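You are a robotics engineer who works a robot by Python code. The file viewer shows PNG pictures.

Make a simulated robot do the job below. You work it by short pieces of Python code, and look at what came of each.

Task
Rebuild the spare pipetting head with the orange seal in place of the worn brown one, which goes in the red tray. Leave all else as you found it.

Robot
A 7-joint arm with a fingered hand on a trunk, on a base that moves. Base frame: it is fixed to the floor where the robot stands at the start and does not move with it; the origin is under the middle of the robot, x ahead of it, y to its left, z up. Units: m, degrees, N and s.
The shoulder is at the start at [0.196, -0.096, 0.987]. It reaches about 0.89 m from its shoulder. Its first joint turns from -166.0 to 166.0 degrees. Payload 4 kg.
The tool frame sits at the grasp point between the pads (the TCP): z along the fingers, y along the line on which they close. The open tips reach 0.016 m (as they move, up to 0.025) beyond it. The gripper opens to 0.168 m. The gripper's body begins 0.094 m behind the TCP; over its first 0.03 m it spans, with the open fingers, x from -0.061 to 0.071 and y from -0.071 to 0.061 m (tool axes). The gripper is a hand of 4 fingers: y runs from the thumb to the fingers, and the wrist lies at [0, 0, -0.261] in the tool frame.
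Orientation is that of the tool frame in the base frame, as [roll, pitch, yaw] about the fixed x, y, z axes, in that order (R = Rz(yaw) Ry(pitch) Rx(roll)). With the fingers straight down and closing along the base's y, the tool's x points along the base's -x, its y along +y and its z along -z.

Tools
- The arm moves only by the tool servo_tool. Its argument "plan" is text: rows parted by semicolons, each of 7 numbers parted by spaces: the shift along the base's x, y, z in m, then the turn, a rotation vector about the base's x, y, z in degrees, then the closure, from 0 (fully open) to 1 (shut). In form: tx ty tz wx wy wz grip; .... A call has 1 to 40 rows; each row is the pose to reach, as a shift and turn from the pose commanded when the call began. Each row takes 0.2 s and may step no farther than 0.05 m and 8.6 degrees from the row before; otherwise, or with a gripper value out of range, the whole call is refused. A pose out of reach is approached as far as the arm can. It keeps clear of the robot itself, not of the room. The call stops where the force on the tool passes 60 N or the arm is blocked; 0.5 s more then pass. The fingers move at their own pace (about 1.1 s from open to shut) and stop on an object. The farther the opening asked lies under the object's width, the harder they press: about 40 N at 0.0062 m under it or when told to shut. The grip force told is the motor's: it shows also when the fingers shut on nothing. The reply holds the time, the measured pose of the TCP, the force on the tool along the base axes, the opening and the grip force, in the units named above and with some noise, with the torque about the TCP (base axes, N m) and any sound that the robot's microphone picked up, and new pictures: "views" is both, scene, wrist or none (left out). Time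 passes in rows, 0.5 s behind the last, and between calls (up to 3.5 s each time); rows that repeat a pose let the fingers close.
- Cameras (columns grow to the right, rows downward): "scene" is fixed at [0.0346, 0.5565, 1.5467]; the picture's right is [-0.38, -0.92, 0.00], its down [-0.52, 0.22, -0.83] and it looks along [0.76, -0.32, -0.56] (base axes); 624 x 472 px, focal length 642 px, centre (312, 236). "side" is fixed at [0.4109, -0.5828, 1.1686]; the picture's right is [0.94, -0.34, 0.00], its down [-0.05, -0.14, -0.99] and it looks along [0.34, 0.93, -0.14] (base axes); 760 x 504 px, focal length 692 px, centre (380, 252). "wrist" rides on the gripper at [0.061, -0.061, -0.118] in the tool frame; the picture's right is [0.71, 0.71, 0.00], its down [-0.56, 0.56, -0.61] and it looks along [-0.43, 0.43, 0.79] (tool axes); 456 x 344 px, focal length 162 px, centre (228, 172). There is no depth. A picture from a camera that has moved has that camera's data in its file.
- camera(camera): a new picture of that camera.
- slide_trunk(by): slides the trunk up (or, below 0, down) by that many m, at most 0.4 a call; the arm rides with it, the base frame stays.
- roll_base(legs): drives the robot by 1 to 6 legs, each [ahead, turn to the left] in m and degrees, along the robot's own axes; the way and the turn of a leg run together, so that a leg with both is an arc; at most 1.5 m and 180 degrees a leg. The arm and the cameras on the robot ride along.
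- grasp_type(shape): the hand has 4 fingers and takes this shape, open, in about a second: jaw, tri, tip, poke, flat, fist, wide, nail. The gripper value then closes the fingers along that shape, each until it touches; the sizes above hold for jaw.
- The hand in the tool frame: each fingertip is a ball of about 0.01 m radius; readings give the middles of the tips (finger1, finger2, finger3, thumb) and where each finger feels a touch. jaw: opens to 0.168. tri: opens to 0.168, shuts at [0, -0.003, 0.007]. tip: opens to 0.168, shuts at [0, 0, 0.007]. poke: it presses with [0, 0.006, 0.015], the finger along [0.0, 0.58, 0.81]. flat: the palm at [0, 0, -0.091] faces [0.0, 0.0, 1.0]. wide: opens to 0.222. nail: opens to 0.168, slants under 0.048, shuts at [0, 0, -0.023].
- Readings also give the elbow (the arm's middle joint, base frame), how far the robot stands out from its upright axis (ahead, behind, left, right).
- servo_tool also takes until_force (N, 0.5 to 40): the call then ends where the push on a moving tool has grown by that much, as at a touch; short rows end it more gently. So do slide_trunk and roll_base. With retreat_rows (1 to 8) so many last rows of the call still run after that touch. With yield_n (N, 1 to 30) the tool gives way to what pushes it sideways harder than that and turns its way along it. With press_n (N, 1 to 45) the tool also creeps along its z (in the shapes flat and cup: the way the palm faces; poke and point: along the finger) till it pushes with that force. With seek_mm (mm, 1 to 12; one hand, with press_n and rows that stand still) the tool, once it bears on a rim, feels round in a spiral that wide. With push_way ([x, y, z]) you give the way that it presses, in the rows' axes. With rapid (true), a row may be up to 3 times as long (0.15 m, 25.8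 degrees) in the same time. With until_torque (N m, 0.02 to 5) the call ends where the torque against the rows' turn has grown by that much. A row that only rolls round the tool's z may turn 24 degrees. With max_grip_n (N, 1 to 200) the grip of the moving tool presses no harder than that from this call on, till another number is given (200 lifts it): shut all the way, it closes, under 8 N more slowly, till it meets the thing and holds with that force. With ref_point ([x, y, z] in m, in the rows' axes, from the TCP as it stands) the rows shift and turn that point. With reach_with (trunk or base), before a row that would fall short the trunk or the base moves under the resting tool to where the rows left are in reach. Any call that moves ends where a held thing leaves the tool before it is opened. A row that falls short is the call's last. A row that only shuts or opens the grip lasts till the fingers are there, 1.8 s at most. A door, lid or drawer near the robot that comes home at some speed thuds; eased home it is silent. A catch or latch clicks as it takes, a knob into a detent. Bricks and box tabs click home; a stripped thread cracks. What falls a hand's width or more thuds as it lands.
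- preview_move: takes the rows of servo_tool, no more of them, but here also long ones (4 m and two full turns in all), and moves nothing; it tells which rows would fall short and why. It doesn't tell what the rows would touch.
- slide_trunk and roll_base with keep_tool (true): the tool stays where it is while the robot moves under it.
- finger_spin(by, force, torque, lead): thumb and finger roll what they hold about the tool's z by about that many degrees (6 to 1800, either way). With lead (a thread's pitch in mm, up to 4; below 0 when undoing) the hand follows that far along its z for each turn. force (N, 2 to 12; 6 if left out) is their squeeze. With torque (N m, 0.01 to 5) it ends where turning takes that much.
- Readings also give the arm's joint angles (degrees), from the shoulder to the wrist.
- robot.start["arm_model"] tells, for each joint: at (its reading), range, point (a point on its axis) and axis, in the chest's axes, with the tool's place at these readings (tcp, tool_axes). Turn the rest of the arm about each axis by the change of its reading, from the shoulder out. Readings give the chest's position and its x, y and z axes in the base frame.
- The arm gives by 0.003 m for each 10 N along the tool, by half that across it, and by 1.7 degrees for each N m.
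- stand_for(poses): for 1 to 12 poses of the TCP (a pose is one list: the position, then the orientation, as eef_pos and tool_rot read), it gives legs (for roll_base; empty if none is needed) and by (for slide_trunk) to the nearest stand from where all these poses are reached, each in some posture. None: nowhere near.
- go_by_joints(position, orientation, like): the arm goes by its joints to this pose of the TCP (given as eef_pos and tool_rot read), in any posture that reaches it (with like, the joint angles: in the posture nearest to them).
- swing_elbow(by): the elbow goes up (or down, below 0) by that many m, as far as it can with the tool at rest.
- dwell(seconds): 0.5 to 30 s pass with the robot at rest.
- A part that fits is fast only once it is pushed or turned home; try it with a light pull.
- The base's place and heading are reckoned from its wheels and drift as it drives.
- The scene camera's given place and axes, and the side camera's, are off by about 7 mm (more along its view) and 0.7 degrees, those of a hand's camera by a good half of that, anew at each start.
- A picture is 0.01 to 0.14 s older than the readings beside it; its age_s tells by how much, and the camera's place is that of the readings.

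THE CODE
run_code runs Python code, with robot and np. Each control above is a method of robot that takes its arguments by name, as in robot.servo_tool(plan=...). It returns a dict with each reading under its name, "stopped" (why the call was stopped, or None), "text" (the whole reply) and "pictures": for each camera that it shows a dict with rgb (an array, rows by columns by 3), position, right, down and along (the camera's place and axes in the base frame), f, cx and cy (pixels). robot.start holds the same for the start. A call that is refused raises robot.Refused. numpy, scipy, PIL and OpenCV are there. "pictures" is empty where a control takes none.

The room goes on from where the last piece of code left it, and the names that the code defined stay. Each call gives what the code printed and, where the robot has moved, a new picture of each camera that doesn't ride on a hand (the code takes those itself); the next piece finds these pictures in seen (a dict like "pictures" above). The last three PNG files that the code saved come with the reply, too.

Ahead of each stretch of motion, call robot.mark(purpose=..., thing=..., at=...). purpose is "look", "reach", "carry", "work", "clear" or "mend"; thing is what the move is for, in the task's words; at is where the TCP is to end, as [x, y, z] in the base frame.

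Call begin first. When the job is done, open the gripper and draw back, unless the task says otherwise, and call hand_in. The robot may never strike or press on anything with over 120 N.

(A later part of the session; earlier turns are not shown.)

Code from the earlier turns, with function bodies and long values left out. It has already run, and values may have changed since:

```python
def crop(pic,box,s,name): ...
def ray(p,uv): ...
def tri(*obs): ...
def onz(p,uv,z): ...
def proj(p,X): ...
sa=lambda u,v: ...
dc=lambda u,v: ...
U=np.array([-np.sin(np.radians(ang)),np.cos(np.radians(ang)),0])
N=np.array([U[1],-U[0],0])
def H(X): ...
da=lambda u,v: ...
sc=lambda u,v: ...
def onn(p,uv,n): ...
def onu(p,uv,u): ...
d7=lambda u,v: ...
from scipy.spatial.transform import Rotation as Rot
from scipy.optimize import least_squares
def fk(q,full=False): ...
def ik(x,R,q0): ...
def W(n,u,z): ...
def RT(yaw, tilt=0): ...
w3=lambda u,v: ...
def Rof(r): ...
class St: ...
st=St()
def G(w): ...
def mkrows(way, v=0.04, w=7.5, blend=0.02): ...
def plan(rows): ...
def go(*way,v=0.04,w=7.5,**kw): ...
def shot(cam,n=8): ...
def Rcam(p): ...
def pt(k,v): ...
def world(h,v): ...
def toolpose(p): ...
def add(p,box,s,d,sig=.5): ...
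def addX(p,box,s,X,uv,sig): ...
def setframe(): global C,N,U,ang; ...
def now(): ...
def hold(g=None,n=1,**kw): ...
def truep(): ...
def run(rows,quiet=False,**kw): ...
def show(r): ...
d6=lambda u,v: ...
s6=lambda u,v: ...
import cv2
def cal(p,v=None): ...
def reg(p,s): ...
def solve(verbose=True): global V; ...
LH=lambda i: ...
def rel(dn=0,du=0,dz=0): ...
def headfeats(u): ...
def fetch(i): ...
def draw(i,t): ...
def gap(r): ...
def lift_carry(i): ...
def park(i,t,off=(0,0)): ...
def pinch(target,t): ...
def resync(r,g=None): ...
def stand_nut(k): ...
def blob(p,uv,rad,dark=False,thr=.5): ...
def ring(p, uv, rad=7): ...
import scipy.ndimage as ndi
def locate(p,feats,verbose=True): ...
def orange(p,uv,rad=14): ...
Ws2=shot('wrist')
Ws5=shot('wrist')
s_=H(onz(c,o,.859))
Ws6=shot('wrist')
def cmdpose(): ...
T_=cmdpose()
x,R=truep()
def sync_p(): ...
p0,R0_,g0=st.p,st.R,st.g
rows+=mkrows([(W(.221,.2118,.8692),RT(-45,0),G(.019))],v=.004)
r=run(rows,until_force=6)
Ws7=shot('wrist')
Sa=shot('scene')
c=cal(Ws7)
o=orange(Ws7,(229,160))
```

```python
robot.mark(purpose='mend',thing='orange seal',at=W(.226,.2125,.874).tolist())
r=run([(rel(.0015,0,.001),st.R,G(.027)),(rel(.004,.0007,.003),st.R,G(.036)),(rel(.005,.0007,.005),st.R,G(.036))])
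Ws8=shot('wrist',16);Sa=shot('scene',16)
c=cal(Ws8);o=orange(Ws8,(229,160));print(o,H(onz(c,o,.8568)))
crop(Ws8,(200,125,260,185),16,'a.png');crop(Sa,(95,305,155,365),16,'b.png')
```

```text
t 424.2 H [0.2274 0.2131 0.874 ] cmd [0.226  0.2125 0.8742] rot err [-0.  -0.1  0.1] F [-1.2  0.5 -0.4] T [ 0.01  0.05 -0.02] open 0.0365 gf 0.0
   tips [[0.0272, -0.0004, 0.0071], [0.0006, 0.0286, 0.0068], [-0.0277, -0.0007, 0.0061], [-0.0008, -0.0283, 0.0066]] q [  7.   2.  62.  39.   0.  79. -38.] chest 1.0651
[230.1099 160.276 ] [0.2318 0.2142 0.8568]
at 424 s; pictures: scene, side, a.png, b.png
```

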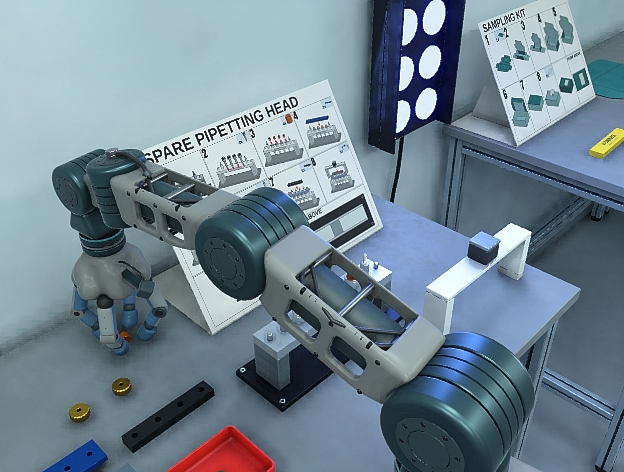

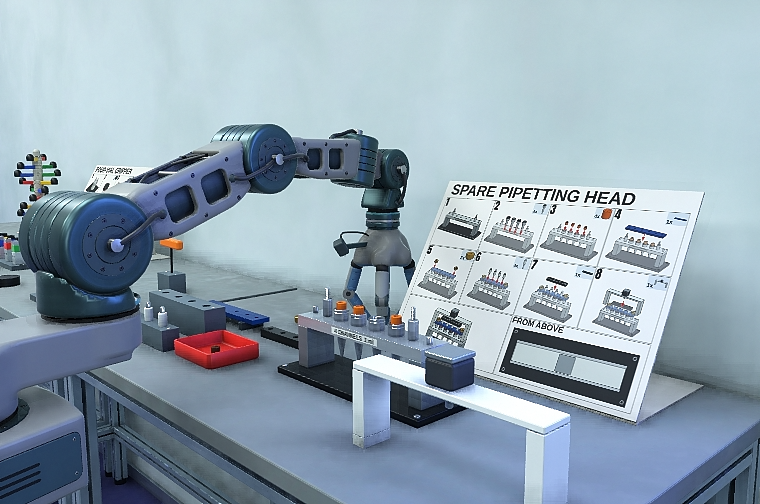

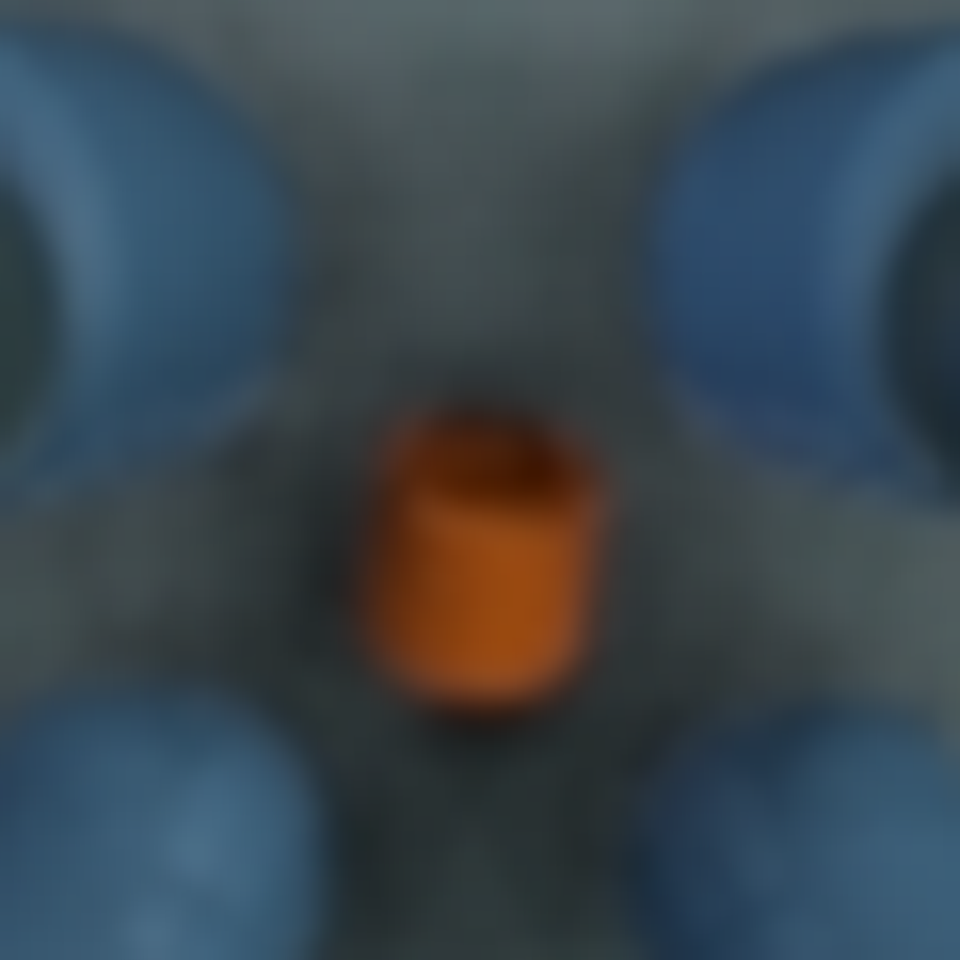

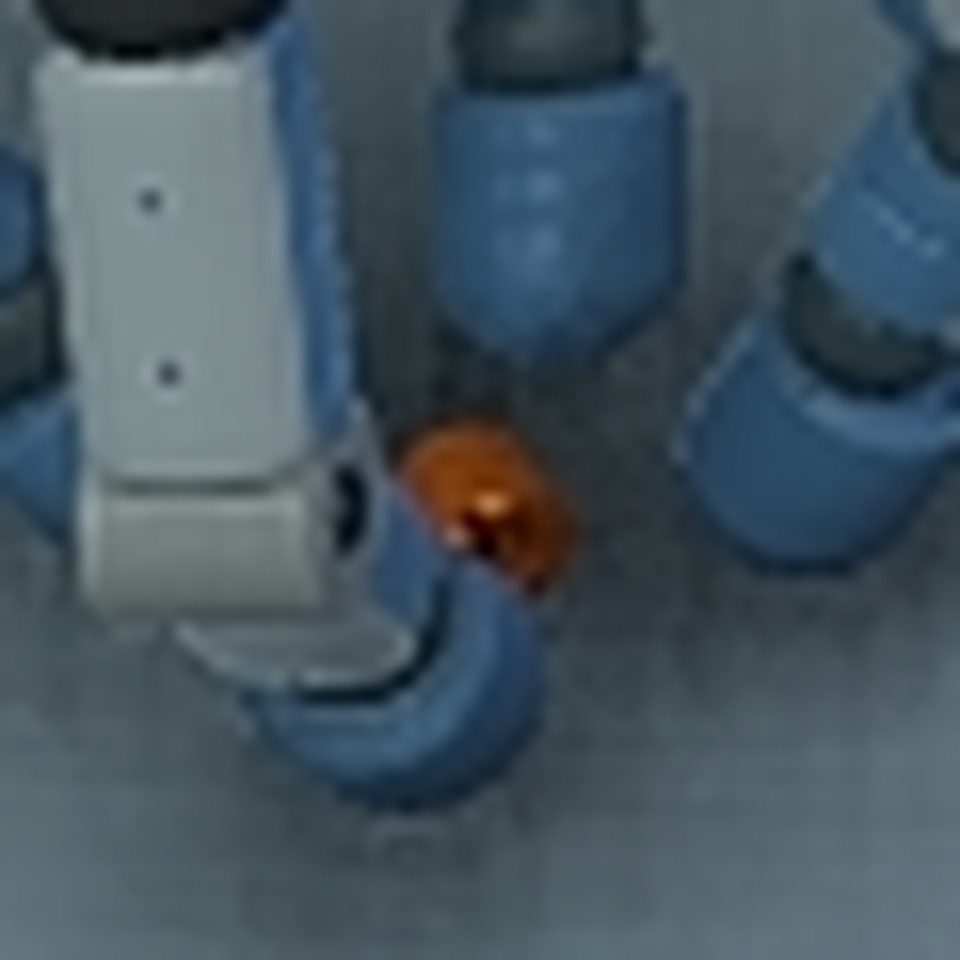

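```python
robot.mark(purpose='mend',thing='orange seal',at=W(.247,.2117,.878).tolist())
Rm=RT(-51,8);dv=np.array([np.cos(np.radians(-6)),np.sin(np.radians(-6))]);s0=np.array([.229,.2136])
rows=[(W(.228,.2132,.873),Rot.from_rotvec(.5*Rot.from_matrix(Rm@st.R.T).as_rotvec()).as_matrix()@st.R,G(.021)),(W(*s0,.8712),Rm,G(.021)),(W(*s0,.8703),Rm,G(.021))]
stroke=[(W(*(s0+dv*a),.8703+b),Rm,G(.021)) for a,b in[(.0015,0),(.003,.0006),(.0045,.0014),(.006,.0023),(.008,.0034),(.010,.0045),(.012,.0055),(.014,.0064),(.016,.0071),(.018,.0076)]]
print(robot.preview_move(plan=plan(rows+stroke))['text'])
r=run(rows,until_force=5)
Wm=shot('wrist')
assert not r['stopped']
r=run(stroke,until_force=5)
Ws9=shot('wrist');Sa=shot('scene')
crop(Wm,(195,120,265,190),10,'c.png');crop(Ws9,(195,120,265,190),12,'a.png');crop(Sa,(85,295,155,365),12,'b.png')
```

```text
every row is in reach
fingertips at the last pose, as now bent (base frame): [[0.816, 0.582, 0.868], [0.853, 0.594, 0.875], [0.864, 0.557, 0.873], [0.827, 0.544, 0.869]]
t 425.4 H [0.2287 0.214  0.8709] cmd [0.229  0.2136 0.8703] rot err [-0.   0.  -0.1] F [-0.3 -0.2  0.3] T [-0.01 -0.03 -0.03] open 0.0237 gf 4.2
   tips [[0.0165, 0.0002, 0.004], [0.0, 0.0162, 0.0039], [-0.0134, 0.0, 0.0043], [0.0, -0.0193, 0.0048]] q [  5.   4.  51.  61.   2.  60. -33.] chest 1.0651
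   > touch: [[0.0093, -0.0027, 0.0099], -, [-0.0075, -0.0001, 0.009], -]
t 426.1 H [0.2287 0.2138 0.8709] cmd [0.229  0.2136 0.8703] rot err [-0.   0.1 -0.1] F [ 0.3 -0.   0. ] T [-0.04  0.03  0.02] open 0.0212 gf 0.1
   tips [[0.0205, -0.0003, 0.0071], [0.0002, 0.0188, 0.0067], [-0.0199, -0.0002, 0.0076], [0.0006, -0.0197, 0.0072]] q [  5.   4.  51.  61.   2.  60. -33.] chest 1.0651
   > stopped in row 2: the held thing left the tool; the commanded pose is now the measured one
at 426 s; pictures: scene, side, c.png, a.png, b.png
```

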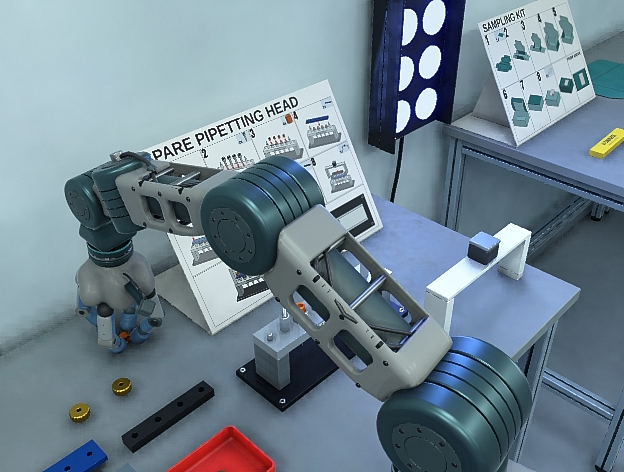

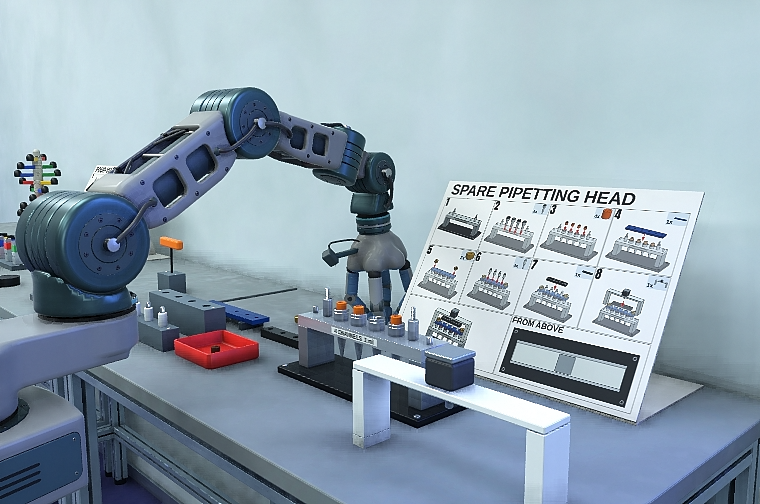

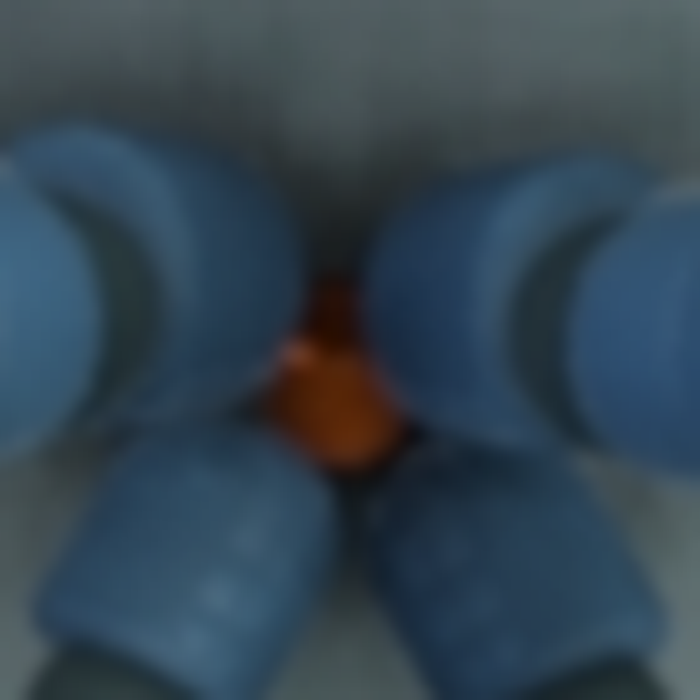

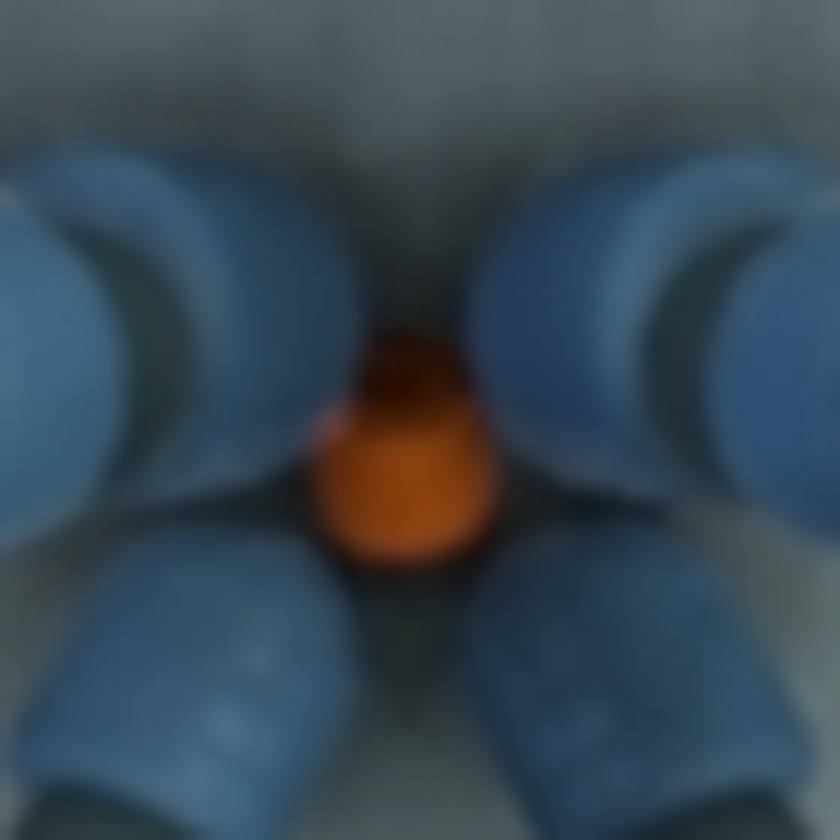

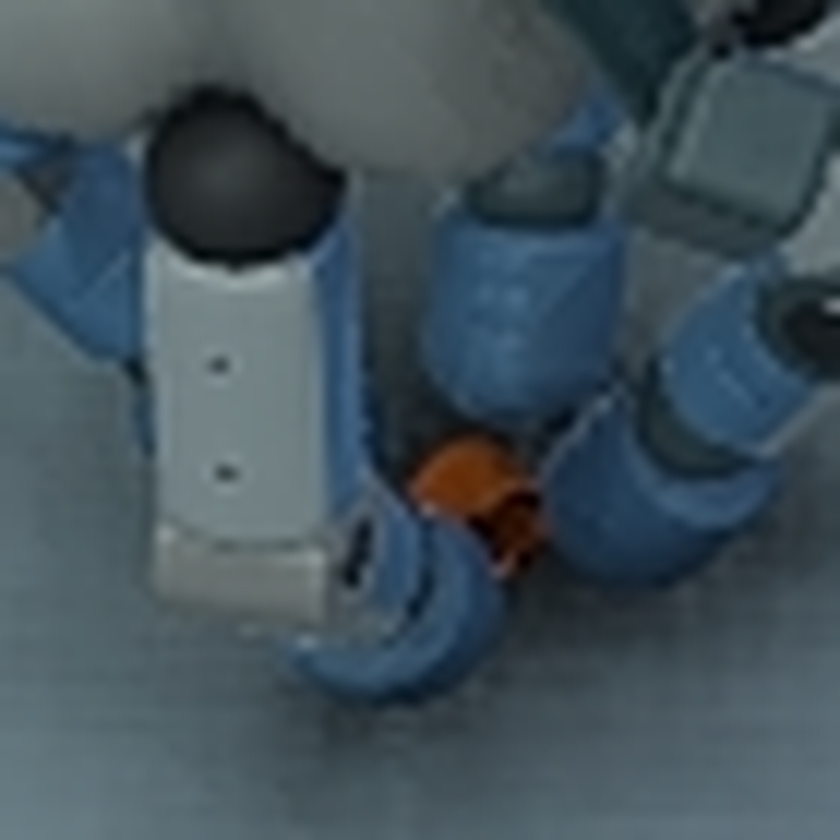

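```python
print(sync_p());h0=H(st.p)
stroke=[(W(*(h0[:2]+dv*a),h0[2]+b),st.R,st.g) for a,b in[(.0015,-.0002),(.003,.0003),(.0045,.0012),(.006,.0022),(.008,.0033),(.010,.0044),(.012,.0054),(.014,.0063),(.016,.0070),(.018,.0075)]]
r=run(stroke,until_force=5)
Ws9=shot('wrist');Sa=shot('scene')
crop(Ws9,(195,120,265,190),12,'a.png');crop(Sa,(85,295,155,365),12,'b.png')
```

```text
[0.2289 0.2126 0.8706]
t 428.5 H [0.2458 0.2121 0.8785] cmd [0.2468 0.2107 0.8781] rot err [-0.   0.1  0. ] F [-0.3  0.3 -0.1] T [-0.02  0.01  0.02] open 0.0212 gf 0.0
   tips [[0.0205, -0.0003, 0.0071], [-0.0001, 0.0195, 0.0058], [-0.0199, -0.0002, 0.0076], [0.0006, -0.0197, 0.0072]] q [  6.   4.  56.  51.   2.  66. -34.] chest 1.0651
at 428 s; pictures: scene, side, a.png, b.png
```

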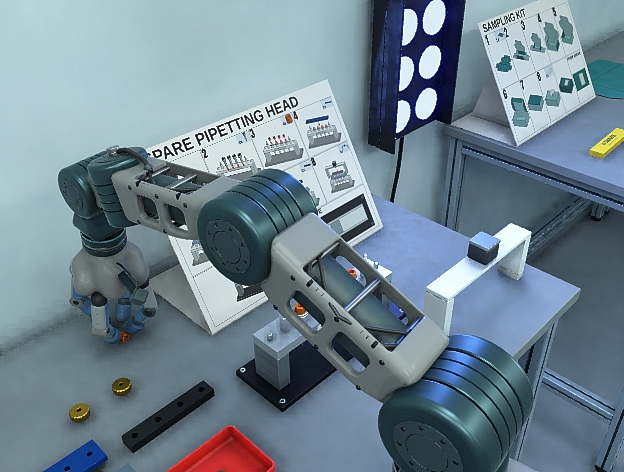

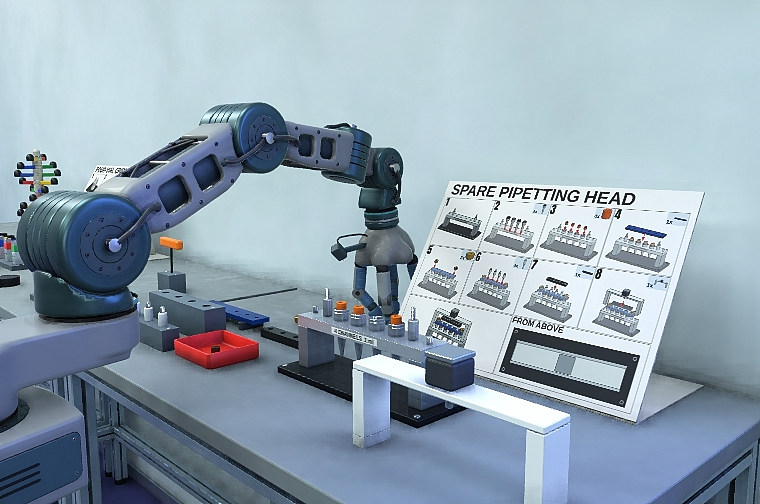

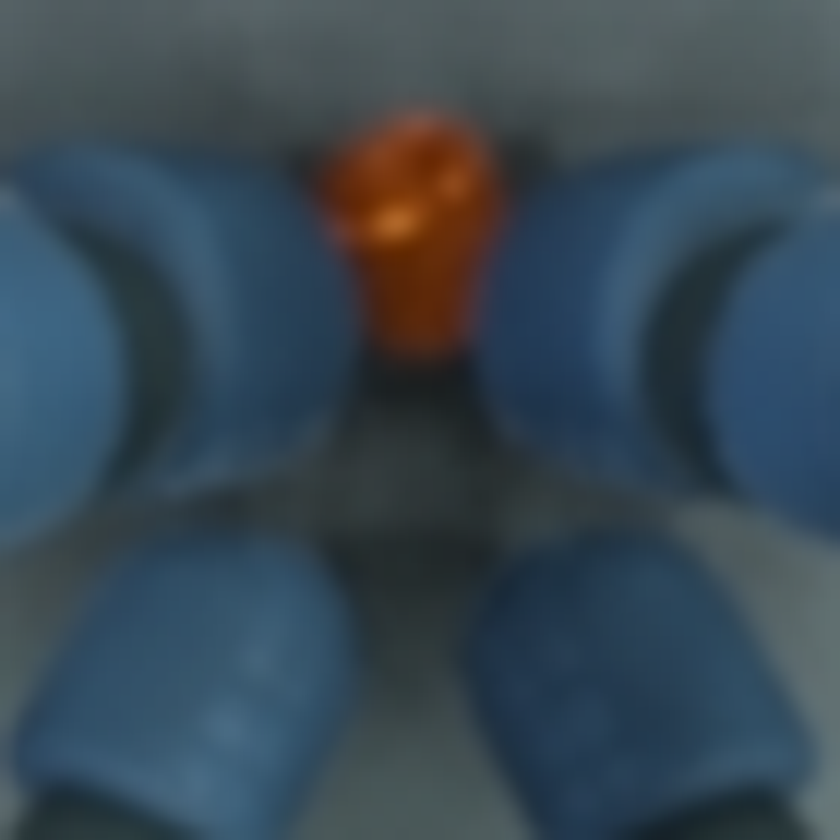

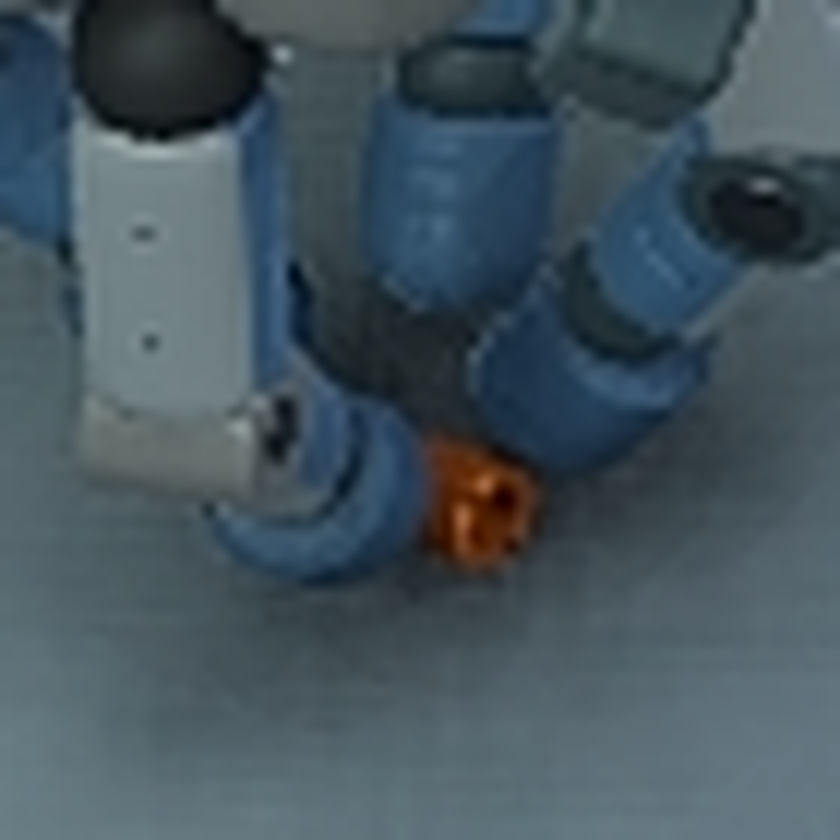

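```python
r=go((rel(0,0,.006),None,G(.045),.003),(W(.238,.2125,.888),RT(-45,8),None,.005))
Ws10=shot('wrist',16);Sa=shot('scene',16)
c=cal(Ws10);o=orange(Ws10,(229,145),20);print(o,H(onz(c,o,.8568)))
crop(Ws10,(205,120,255,170),19,'a.png');crop(Sa,(100,315,150,365),19,'b.png')
```

```text
t 429.9 H [0.2391 0.2138 0.8883] cmd [0.238  0.2125 0.888 ] rot err [ 0.2 -0.  -0.1] F [ 0.6  0.2 -0.7] T [-0.02 -0.02  0.01] open 0.0443 gf 0.1
   tips [[0.0318, -0.0003, 0.0078], [0.0, 0.0326, 0.0072], [-0.0323, 0.0, 0.0071], [0.0, -0.0318, 0.0066]] q [  6.   3.  52.  55.   2.  65. -39.] chest 1.0651
[229.3446 141.3061] [0.2335 0.2142 0.8568]
at 430 s; pictures: scene, side, a.png, b.png
```

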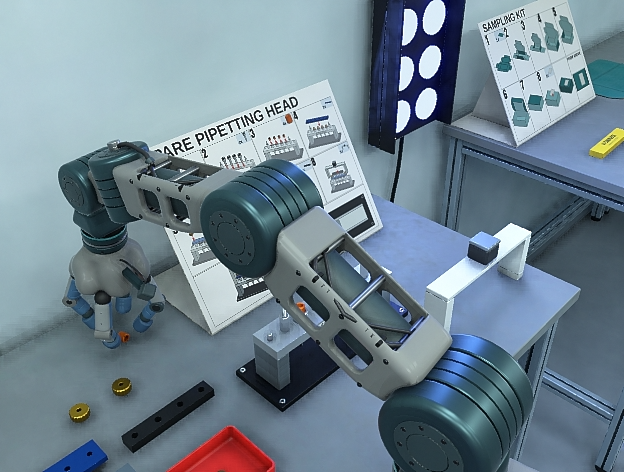

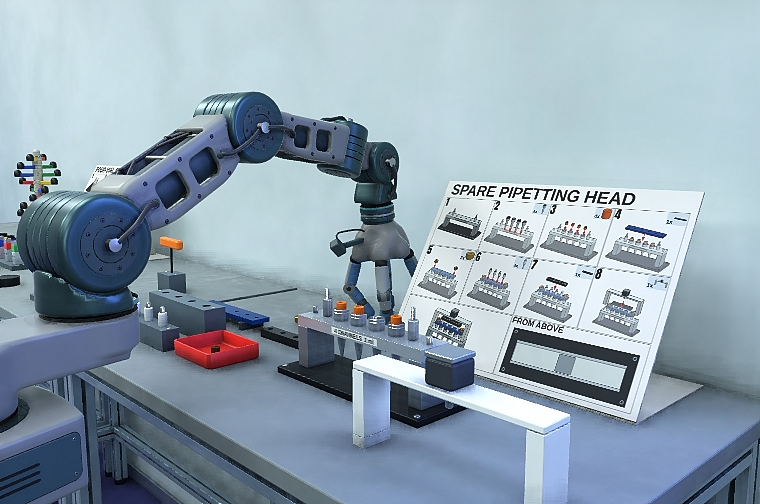

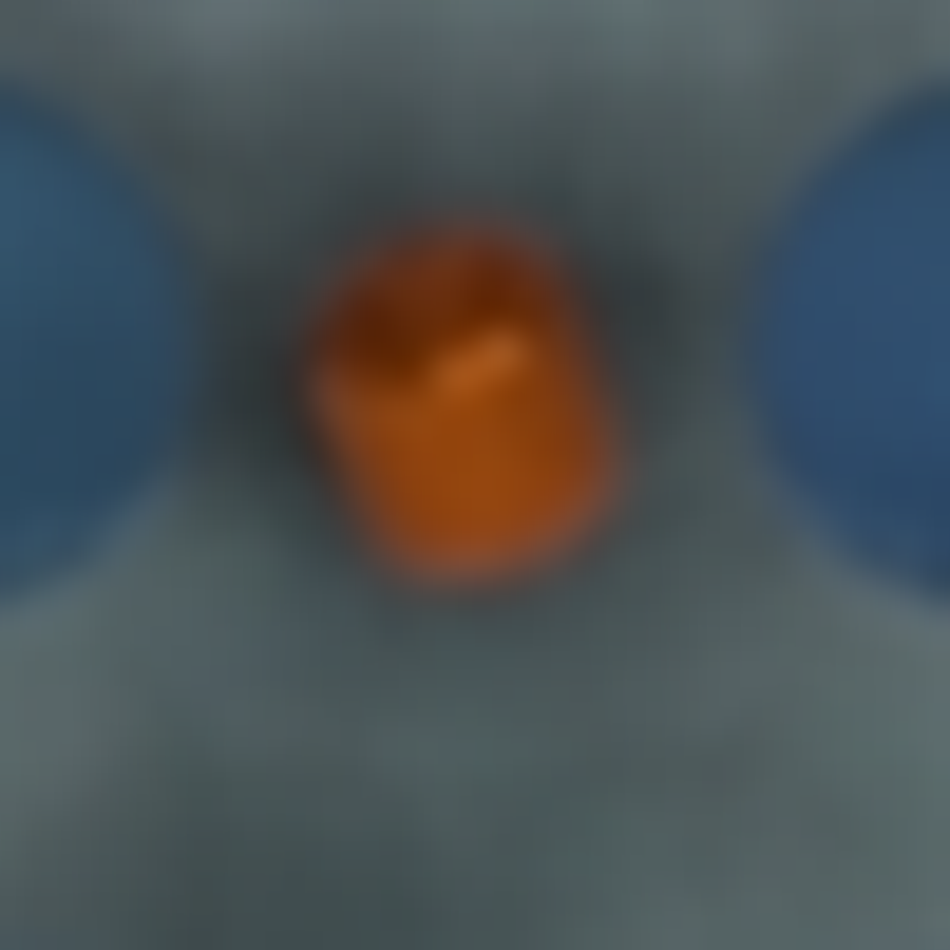

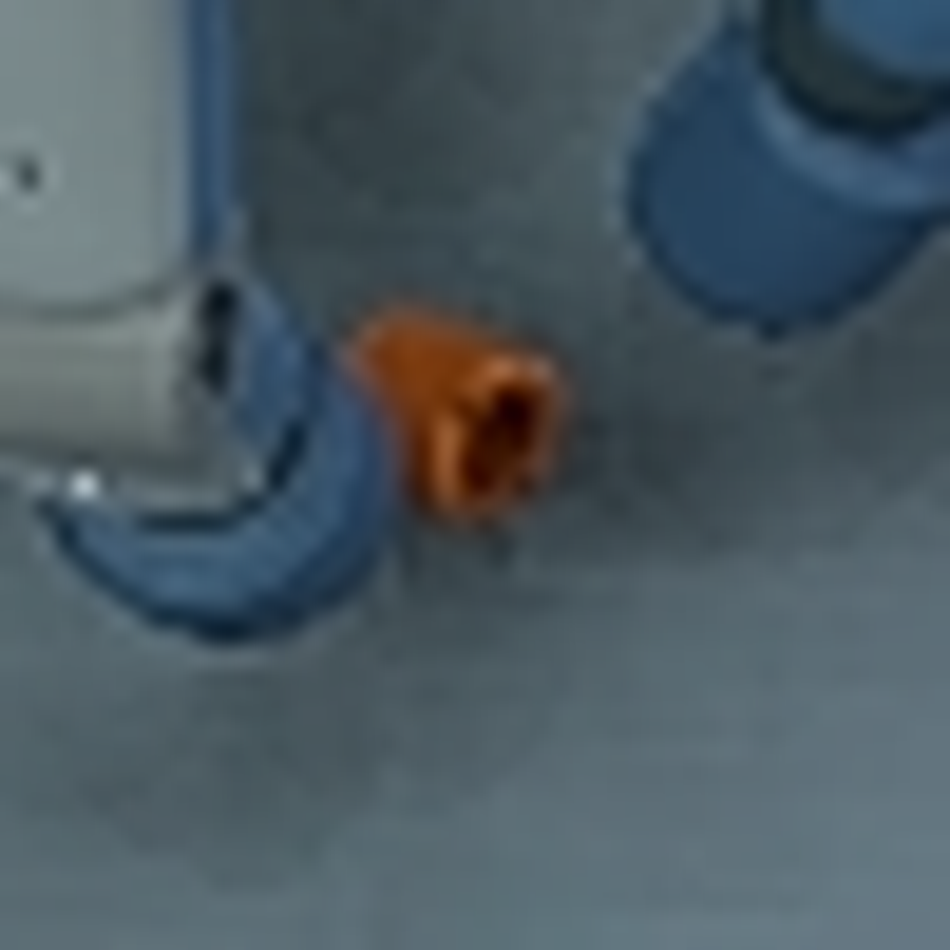

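```python
def sealfit(p,x0,lying=True,fixsize=None,box=None):
    c=cal(p);a=p['rgb'].astype(float);o=proj(c,W(x0[0],x0[1],.857));x_,y_=int(o[0])-16,int(o[1])-16
    sub=a[y_:y_+32,x_:x_+32];k=(sub[...,0]-sub[...,2])/(sub.sum(2)+20)
    bg=np.median(np.r_[k[0],k[-1]]);m=np.clip((k-bg)/(.30-bg),0,1)
    th=np.linspace(0,2*np.pi,32,endpoint=False)
    def render(x):
        n,u,yw,D,L=x
        if fixsize: D,L=fixsize
        if lying:
            ax=N*np.cos(np.radians(yw))+U*np.sin(np.radians(yw));e1=np.cross(ax,[0,0,1]);e2=np.array([0,0,1.]);ce=W(n,u,.8498+D/2)
        else: ax=np.array([0,0,1.]);e1,e2=N,U;ce=W(n,u,.8498+L/2)
        pts=np.array([proj(c,ce+s*ax*L/2+D/2*(e1*np.cos(t)+e2*np.sin(t))) for s in(-1,1) for t in th])
        im=np.zeros((32*12,32*12),np.uint8);cv2.fillConvexPoly(im,cv2.convexHull(((pts-[x_,y_])*12*16-8).astype(np.int32)),255,cv2.LINE_AA,4)
        return ndi.gaussian_filter(im.reshape(32,12,32,12).mean((1,3))/255,.9)
    sc_=np.array([.001,.001,8,.001,.001])
    s=least_squares(lambda x:(render(x0+(x-10)*sc_)-m).ravel(),np.ones(5)*10,diff_step=.02)
    return x0+(s.x-10)*sc_,np.sqrt(np.mean(s.fun**2))
print(sealfit(Ws10,np.array([.2335,.2142,20,.0135,.013])))
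print('standing',sealfit(Ws6,np.array([.2677,.2132,0,.0135,.013]),False),sealfit(Ws2,np.array([.295,.212,0,.0135,.013]),False))
print(H(r['eef_pos']),sync_p())
```

```text
(array([ 0.2331,  0.2142, 15.8382,  0.0152,  0.0119]), np.float64(0.03302980411486362))
standing (array([0.2676, 0.2133, 0.0005, 0.0178, 0.0123]), np.float64(0.12845455964906652)) (array([0.2947, 0.212 , 0.0008, 0.0166, 0.0129]), np.float64(0.11614967211594764))
[0.2371 0.2124 0.8876] [0.2379 0.2128 0.8881]
at 430 s; pictures: scene, side
```

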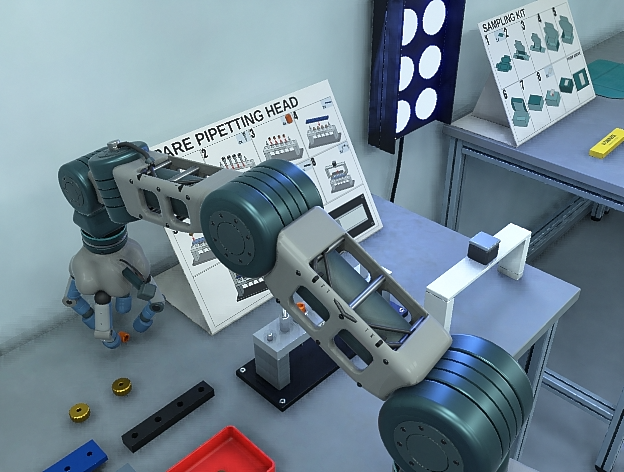

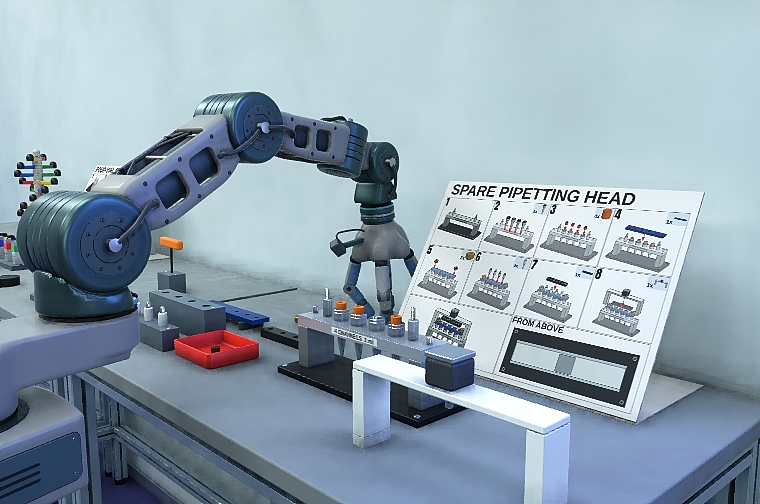

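```python
psi=17;dv=np.array([np.cos(np.radians(psi)),np.sin(np.radians(psi))]);Dv=N*dv[0]+U*dv[1]
Rm=Rot.from_rotvec(np.cross([0,0,1],Dv)*np.radians(-8)).as_matrix()@RT(-90+psi)
print('tool z in H',Rm[:,2]@N,Rm[:,2]@U)
th=np.array(r['fingertips'][3])
ball=W(*(np.array([.2319,.2132])-dv*.0195),.8620)
tcp=ball-Rm@th;print(H(tcp))
print([H(tcp+Rm@np.array(t)) for t in r['fingertips']])
robot.mark(purpose='mend',thing='orange seal',at=tcp.tolist())
r=go((tcp+[0,0,.014],Rm,None,.01),(tcp+[0,0,.005],None,None,.005))
r=go((tcp+[0,0,-.004],None,None,.002),until_force=1.8)
Ws11=shot('wrist',12);Sa=shot('scene',12)
x,R=truep();print('thumb',H(x+R@np.array(r['fingertips'][3])))
print(sealfit(Ws11,np.array([.2331,.2142,17,.0152,.012]),True,(.0152,.012)))
crop(Ws11,(185,115,255,185),13,'a.png');crop(Sa,(90,305,160,375),13,'b.png')
```

```text
tool z in H 0.13309189835023427 0.04069027677924388
[0.2425 0.2164 0.873 ]
[array([0.2339, 0.2471, 0.8652]), array([0.2743, 0.2262, 0.8704]), array([0.2529, 0.1858, 0.8659]), array([0.2133, 0.2075, 0.862 ])]
t 431.6 H [0.2426 0.2175 0.8782] cmd [0.2425 0.2164 0.878 ] rot err [-0.1  0.2  0.2] F [-1.   0.1 -0.1] T [-0.02 -0.01 -0.05] open 0.0444 gf 0.0
   tips [[0.0318, -0.0003, 0.0078], [0.0, 0.0326, 0.0072], [-0.0323, 0.0, 0.0071], [0.0, -0.0318, 0.0066]] q [ 5.  6. 55. 52. -4. 65. -8.] chest 1.0651
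t 433.2 H [0.244  0.2175 0.8727] cmd [0.2425 0.2164 0.8727] rot err [-0.2  0.3  0.2] F [0.5 0.2 0.4] T [-0.    0.02  0.03] open 0.0453 gf 0.1
   tips [[0.0318, -0.0003, 0.0078], [0.0, 0.0326, 0.0072], [-0.0323, 0.0, 0.0071], [-0.0003, -0.0331, 0.0053]] q [ 5.  6. 56. 52. -4. 65. -8.] chest 1.0651
   > touch: [-, -, -, [-0.0019, -0.033, 0.0182]]
   > stopped in row 6: the force on the tool changed by as much as was asked; the commanded pose now lies on the row's line, as far along as the tool got
thumb [0.2134 0.2078 0.863 ]
(array([ 0.2345,  0.2151, 20.6212,  0.0152,  0.012 ]), np.float64(0.06452979822989233))
at 433 s; pictures: scene, side, a.png, b.png
```

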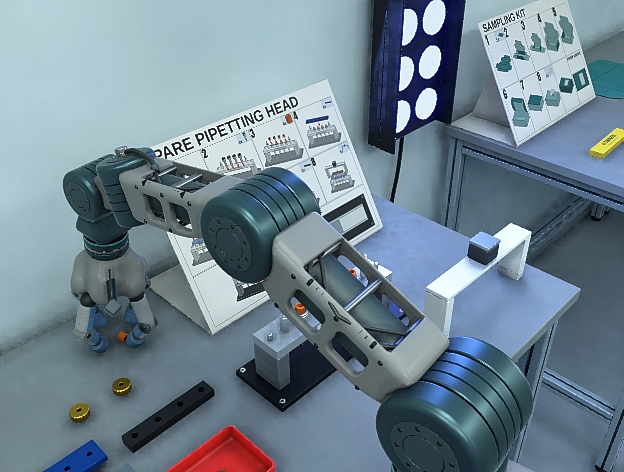

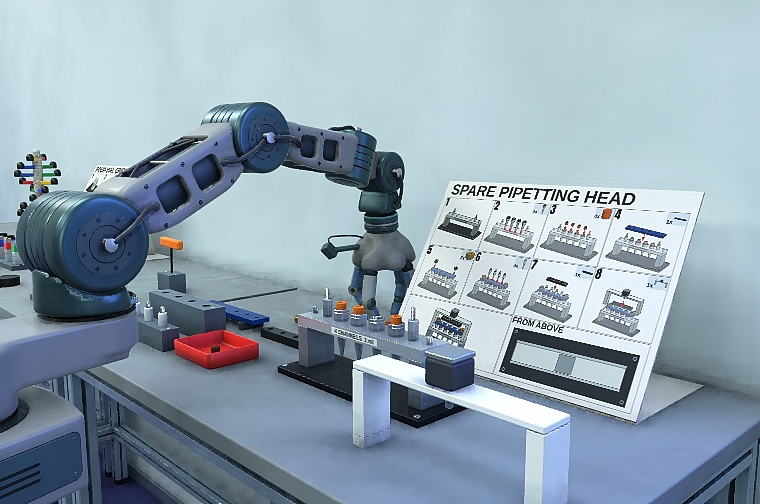

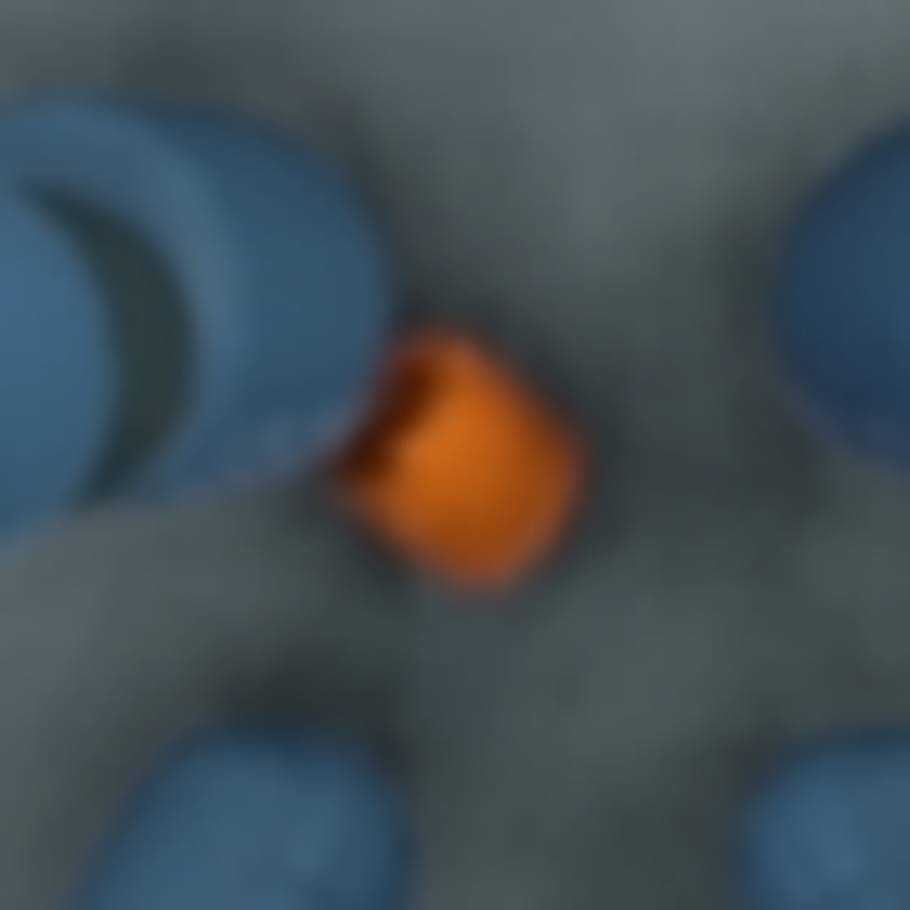

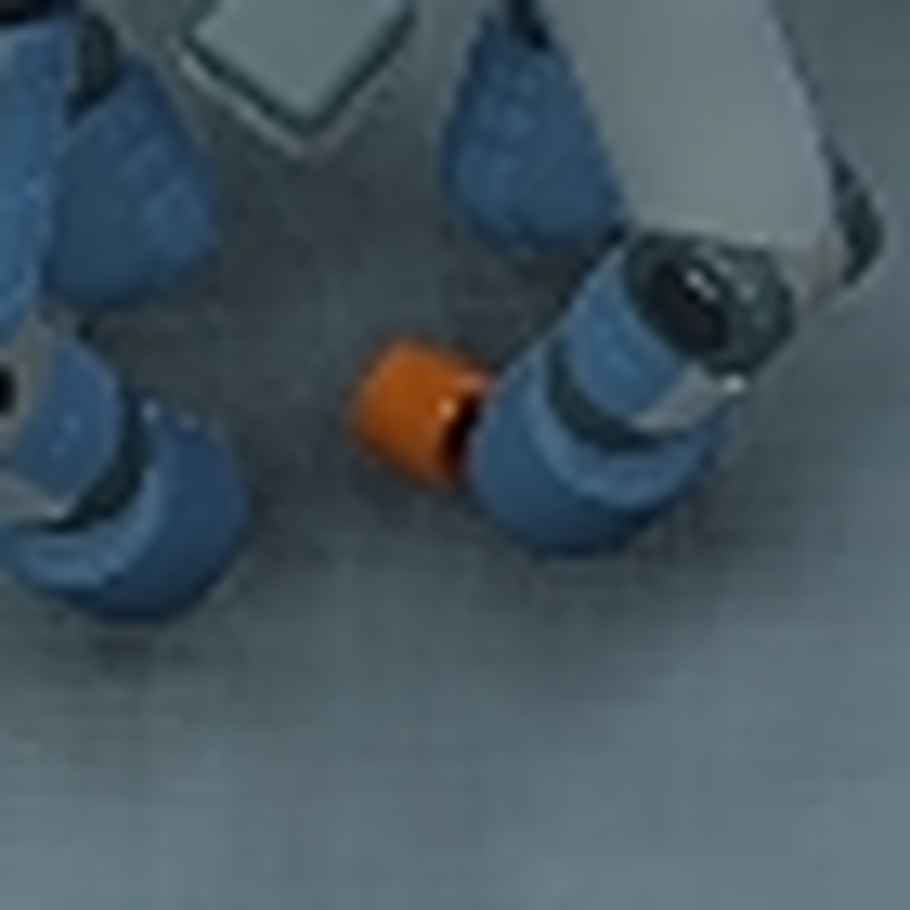

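```python
print(H(st.p), st.g, dv, Dv)
print(st.last['text'])
```

```text
[0.2425 0.2164 0.8727] 0.7321428571428572 [0.9563 0.2924] [0.7596 0.6504 0.    ]
clock: 433.2
eef_pos: [0.8322, 0.5718, 0.8716]
tool_rot: [172.3, -0.1, 130.7]
contact_force: [0.4, 0.4, 0.4]
ft_torque: [-0.01, 0.02, 0.03]
opening: 0.0453
grasp_force: 0.1
shape: jaw
fingertips: [[0.0318, -0.0003, 0.0078], [0.0, 0.0326, 0.0072], [-0.0323, 0.0, 0.0071], [-0.0003, -0.0331, 0.0053]]
touch: [-, -, -, [-0.0019, -0.033, 0.0182]]
joint angles: [4.6, 6.5, 55.6, 52.2, -3.8, 64.6, -7.7]
elbow: [0.563, 0.4059, 1.1826]
joints allow a turn about the tool's z of: [180.0, -170.0]
trunk travel left (down, up): [-0.549, 0.041]
robot x, y, heading: [0.1754, 0.1495, 40.5]
stands out: [0.845, 0.263, 0.267, 0.267]
chest position: [0.1768, 0.1524, 1.0651]
chest axes: [[0.7597, 0.6503, -0.0001], [-0.6503, 0.7597, 0.0], [0.0, 0.0001, 1.0]]
stopped in row 6: the force on the tool changed by as much as was asked; the commanded pose now lies on the row's line, as far along as the tool got
at 433 s; pictures: none, as the robot has not moved
```

```python
pw=shot('wrist');ps=shot('side');pc=shot('scene')
crop(pw,(0,0,456,344),2.2,'w.png')
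o=proj(cal(pc),W(.2345,.2151,.857));print(o)
crop(pc,(0,0,624,472),1.6,'c.png')
crop(ps,(0,0,760,504),1.4,'s.png')
print(sealfit(pw,np.array([.2345,.2151,18,.0136,.013])))
print(H(pw['eef']),H(toolpose(pw)[0]),pw['tips'])
pp=st.p+Dv*.027+np.array([0,0,.0143])
print(robot.preview_move(plan=plan([(pp,st.R,st.g)]))['text'])
```

```text
[122.4249 336.0389]
(array([ 0.2343,  0.2151, 19.4681,  0.0155,  0.0115]), np.float64(0.06105187897795656))
Traceback (most recent call last):
  File "code70", line 7, in <module>
    print(H(pw['eef']),H(toolpose(pw)[0]),pw['tips'])
            ~~^^^^^^^
KeyError: 'eef'
at 433 s; pictures: w.png, c.png, s.png
```

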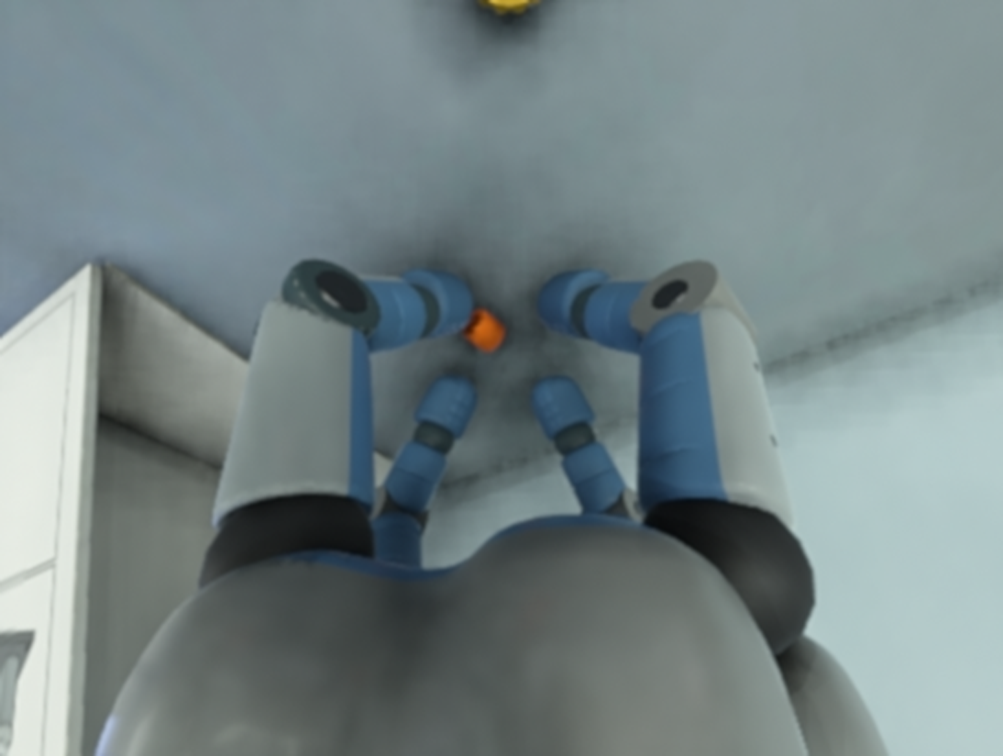

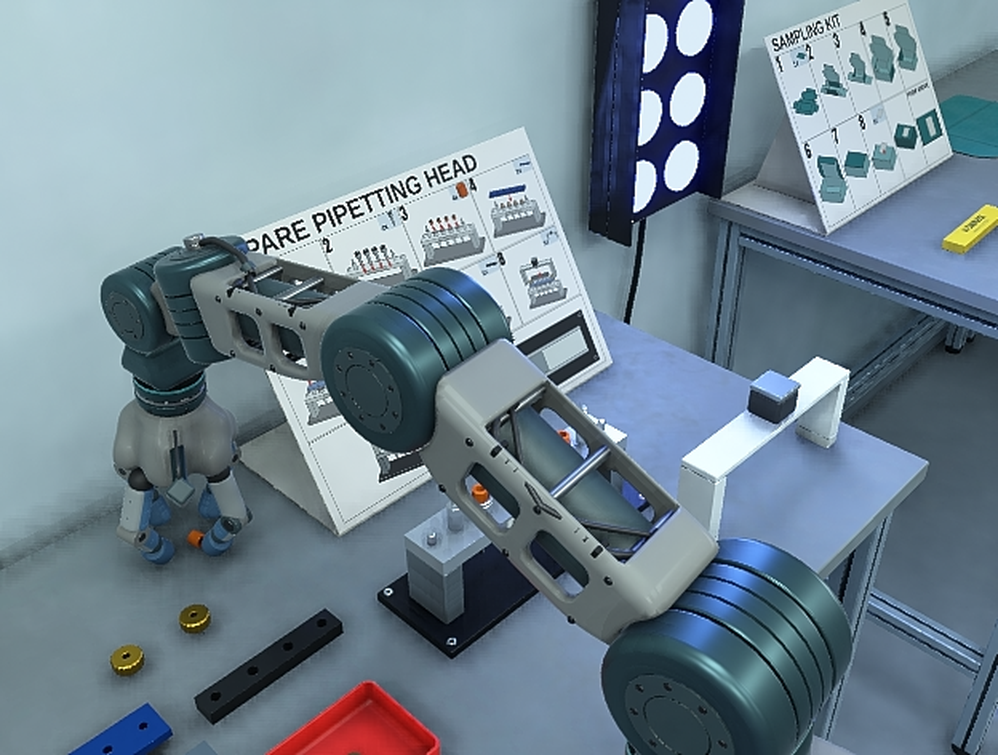

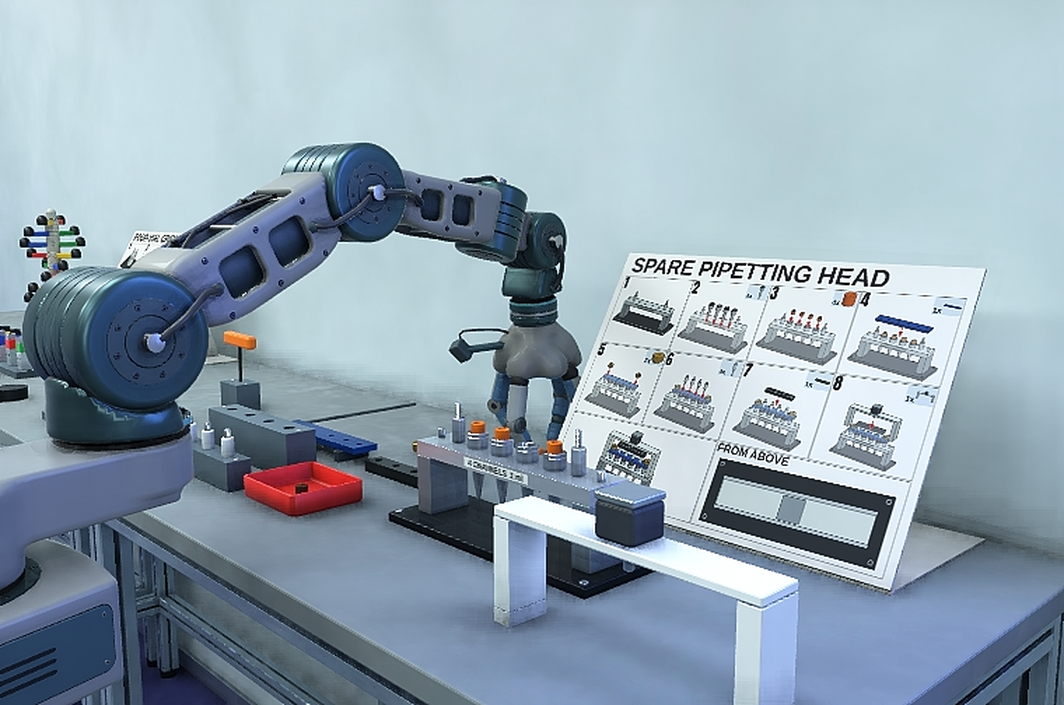

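```python
print(now(), H(st.p))
for d,z in[(.007,.0003),(.027,.0143),(.030,.03)]:
    pp=st.p+Dv*d+np.array([0,0,z])
    print(robot.preview_move(plan=plan([(pp,st.R,st.g)]))['text'][:400])
crop(pw,(180,110,270,190),10,'w.png')
x,R=toolpose(pw)
for t in st.last['fingertips']: print(H(x+R@np.array(t)))
```

```text
(array([0.244 , 0.2175, 0.8727]), array([-0.18,  0.27,  0.17])) [0.2425 0.2164 0.8727]
every row is in reach
fingertips at the last pose, as now bent (base frame): [[0.818, 0.601, 0.865], [0.863, 0.598, 0.87], [0.86, 0.553, 0.865], [0.815, 0.556, 0.862]]
every row is in reach
fingertips at the last pose, as now bent (base frame): [[0.834, 0.615, 0.879], [0.878, 0.611, 0.884], [0.875, 0.566, 0.879], [0.83, 0.57, 0.876]]
would fall short: row 1 (row 1: the arm can't take that pose from this posture; short by 0.005 m and 0.0 degrees; no clear posture reaches the last pose from here; it does with the base 0.1 m ahead and 0.0 to the left; it does with the tool turned by [15.0, -1.0, 1.0] degrees about the base axes; with reach_with the robot looks for a place from which the rows are in reach)
fingertips at the last p
[0.2353 0.2481 0.8649]
[0.2758 0.2274 0.8699]
[0.2544 0.187  0.8656]
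[0.2134 0.2078 0.863 ]
at 433 s; pictures: scene, side, w.png
```

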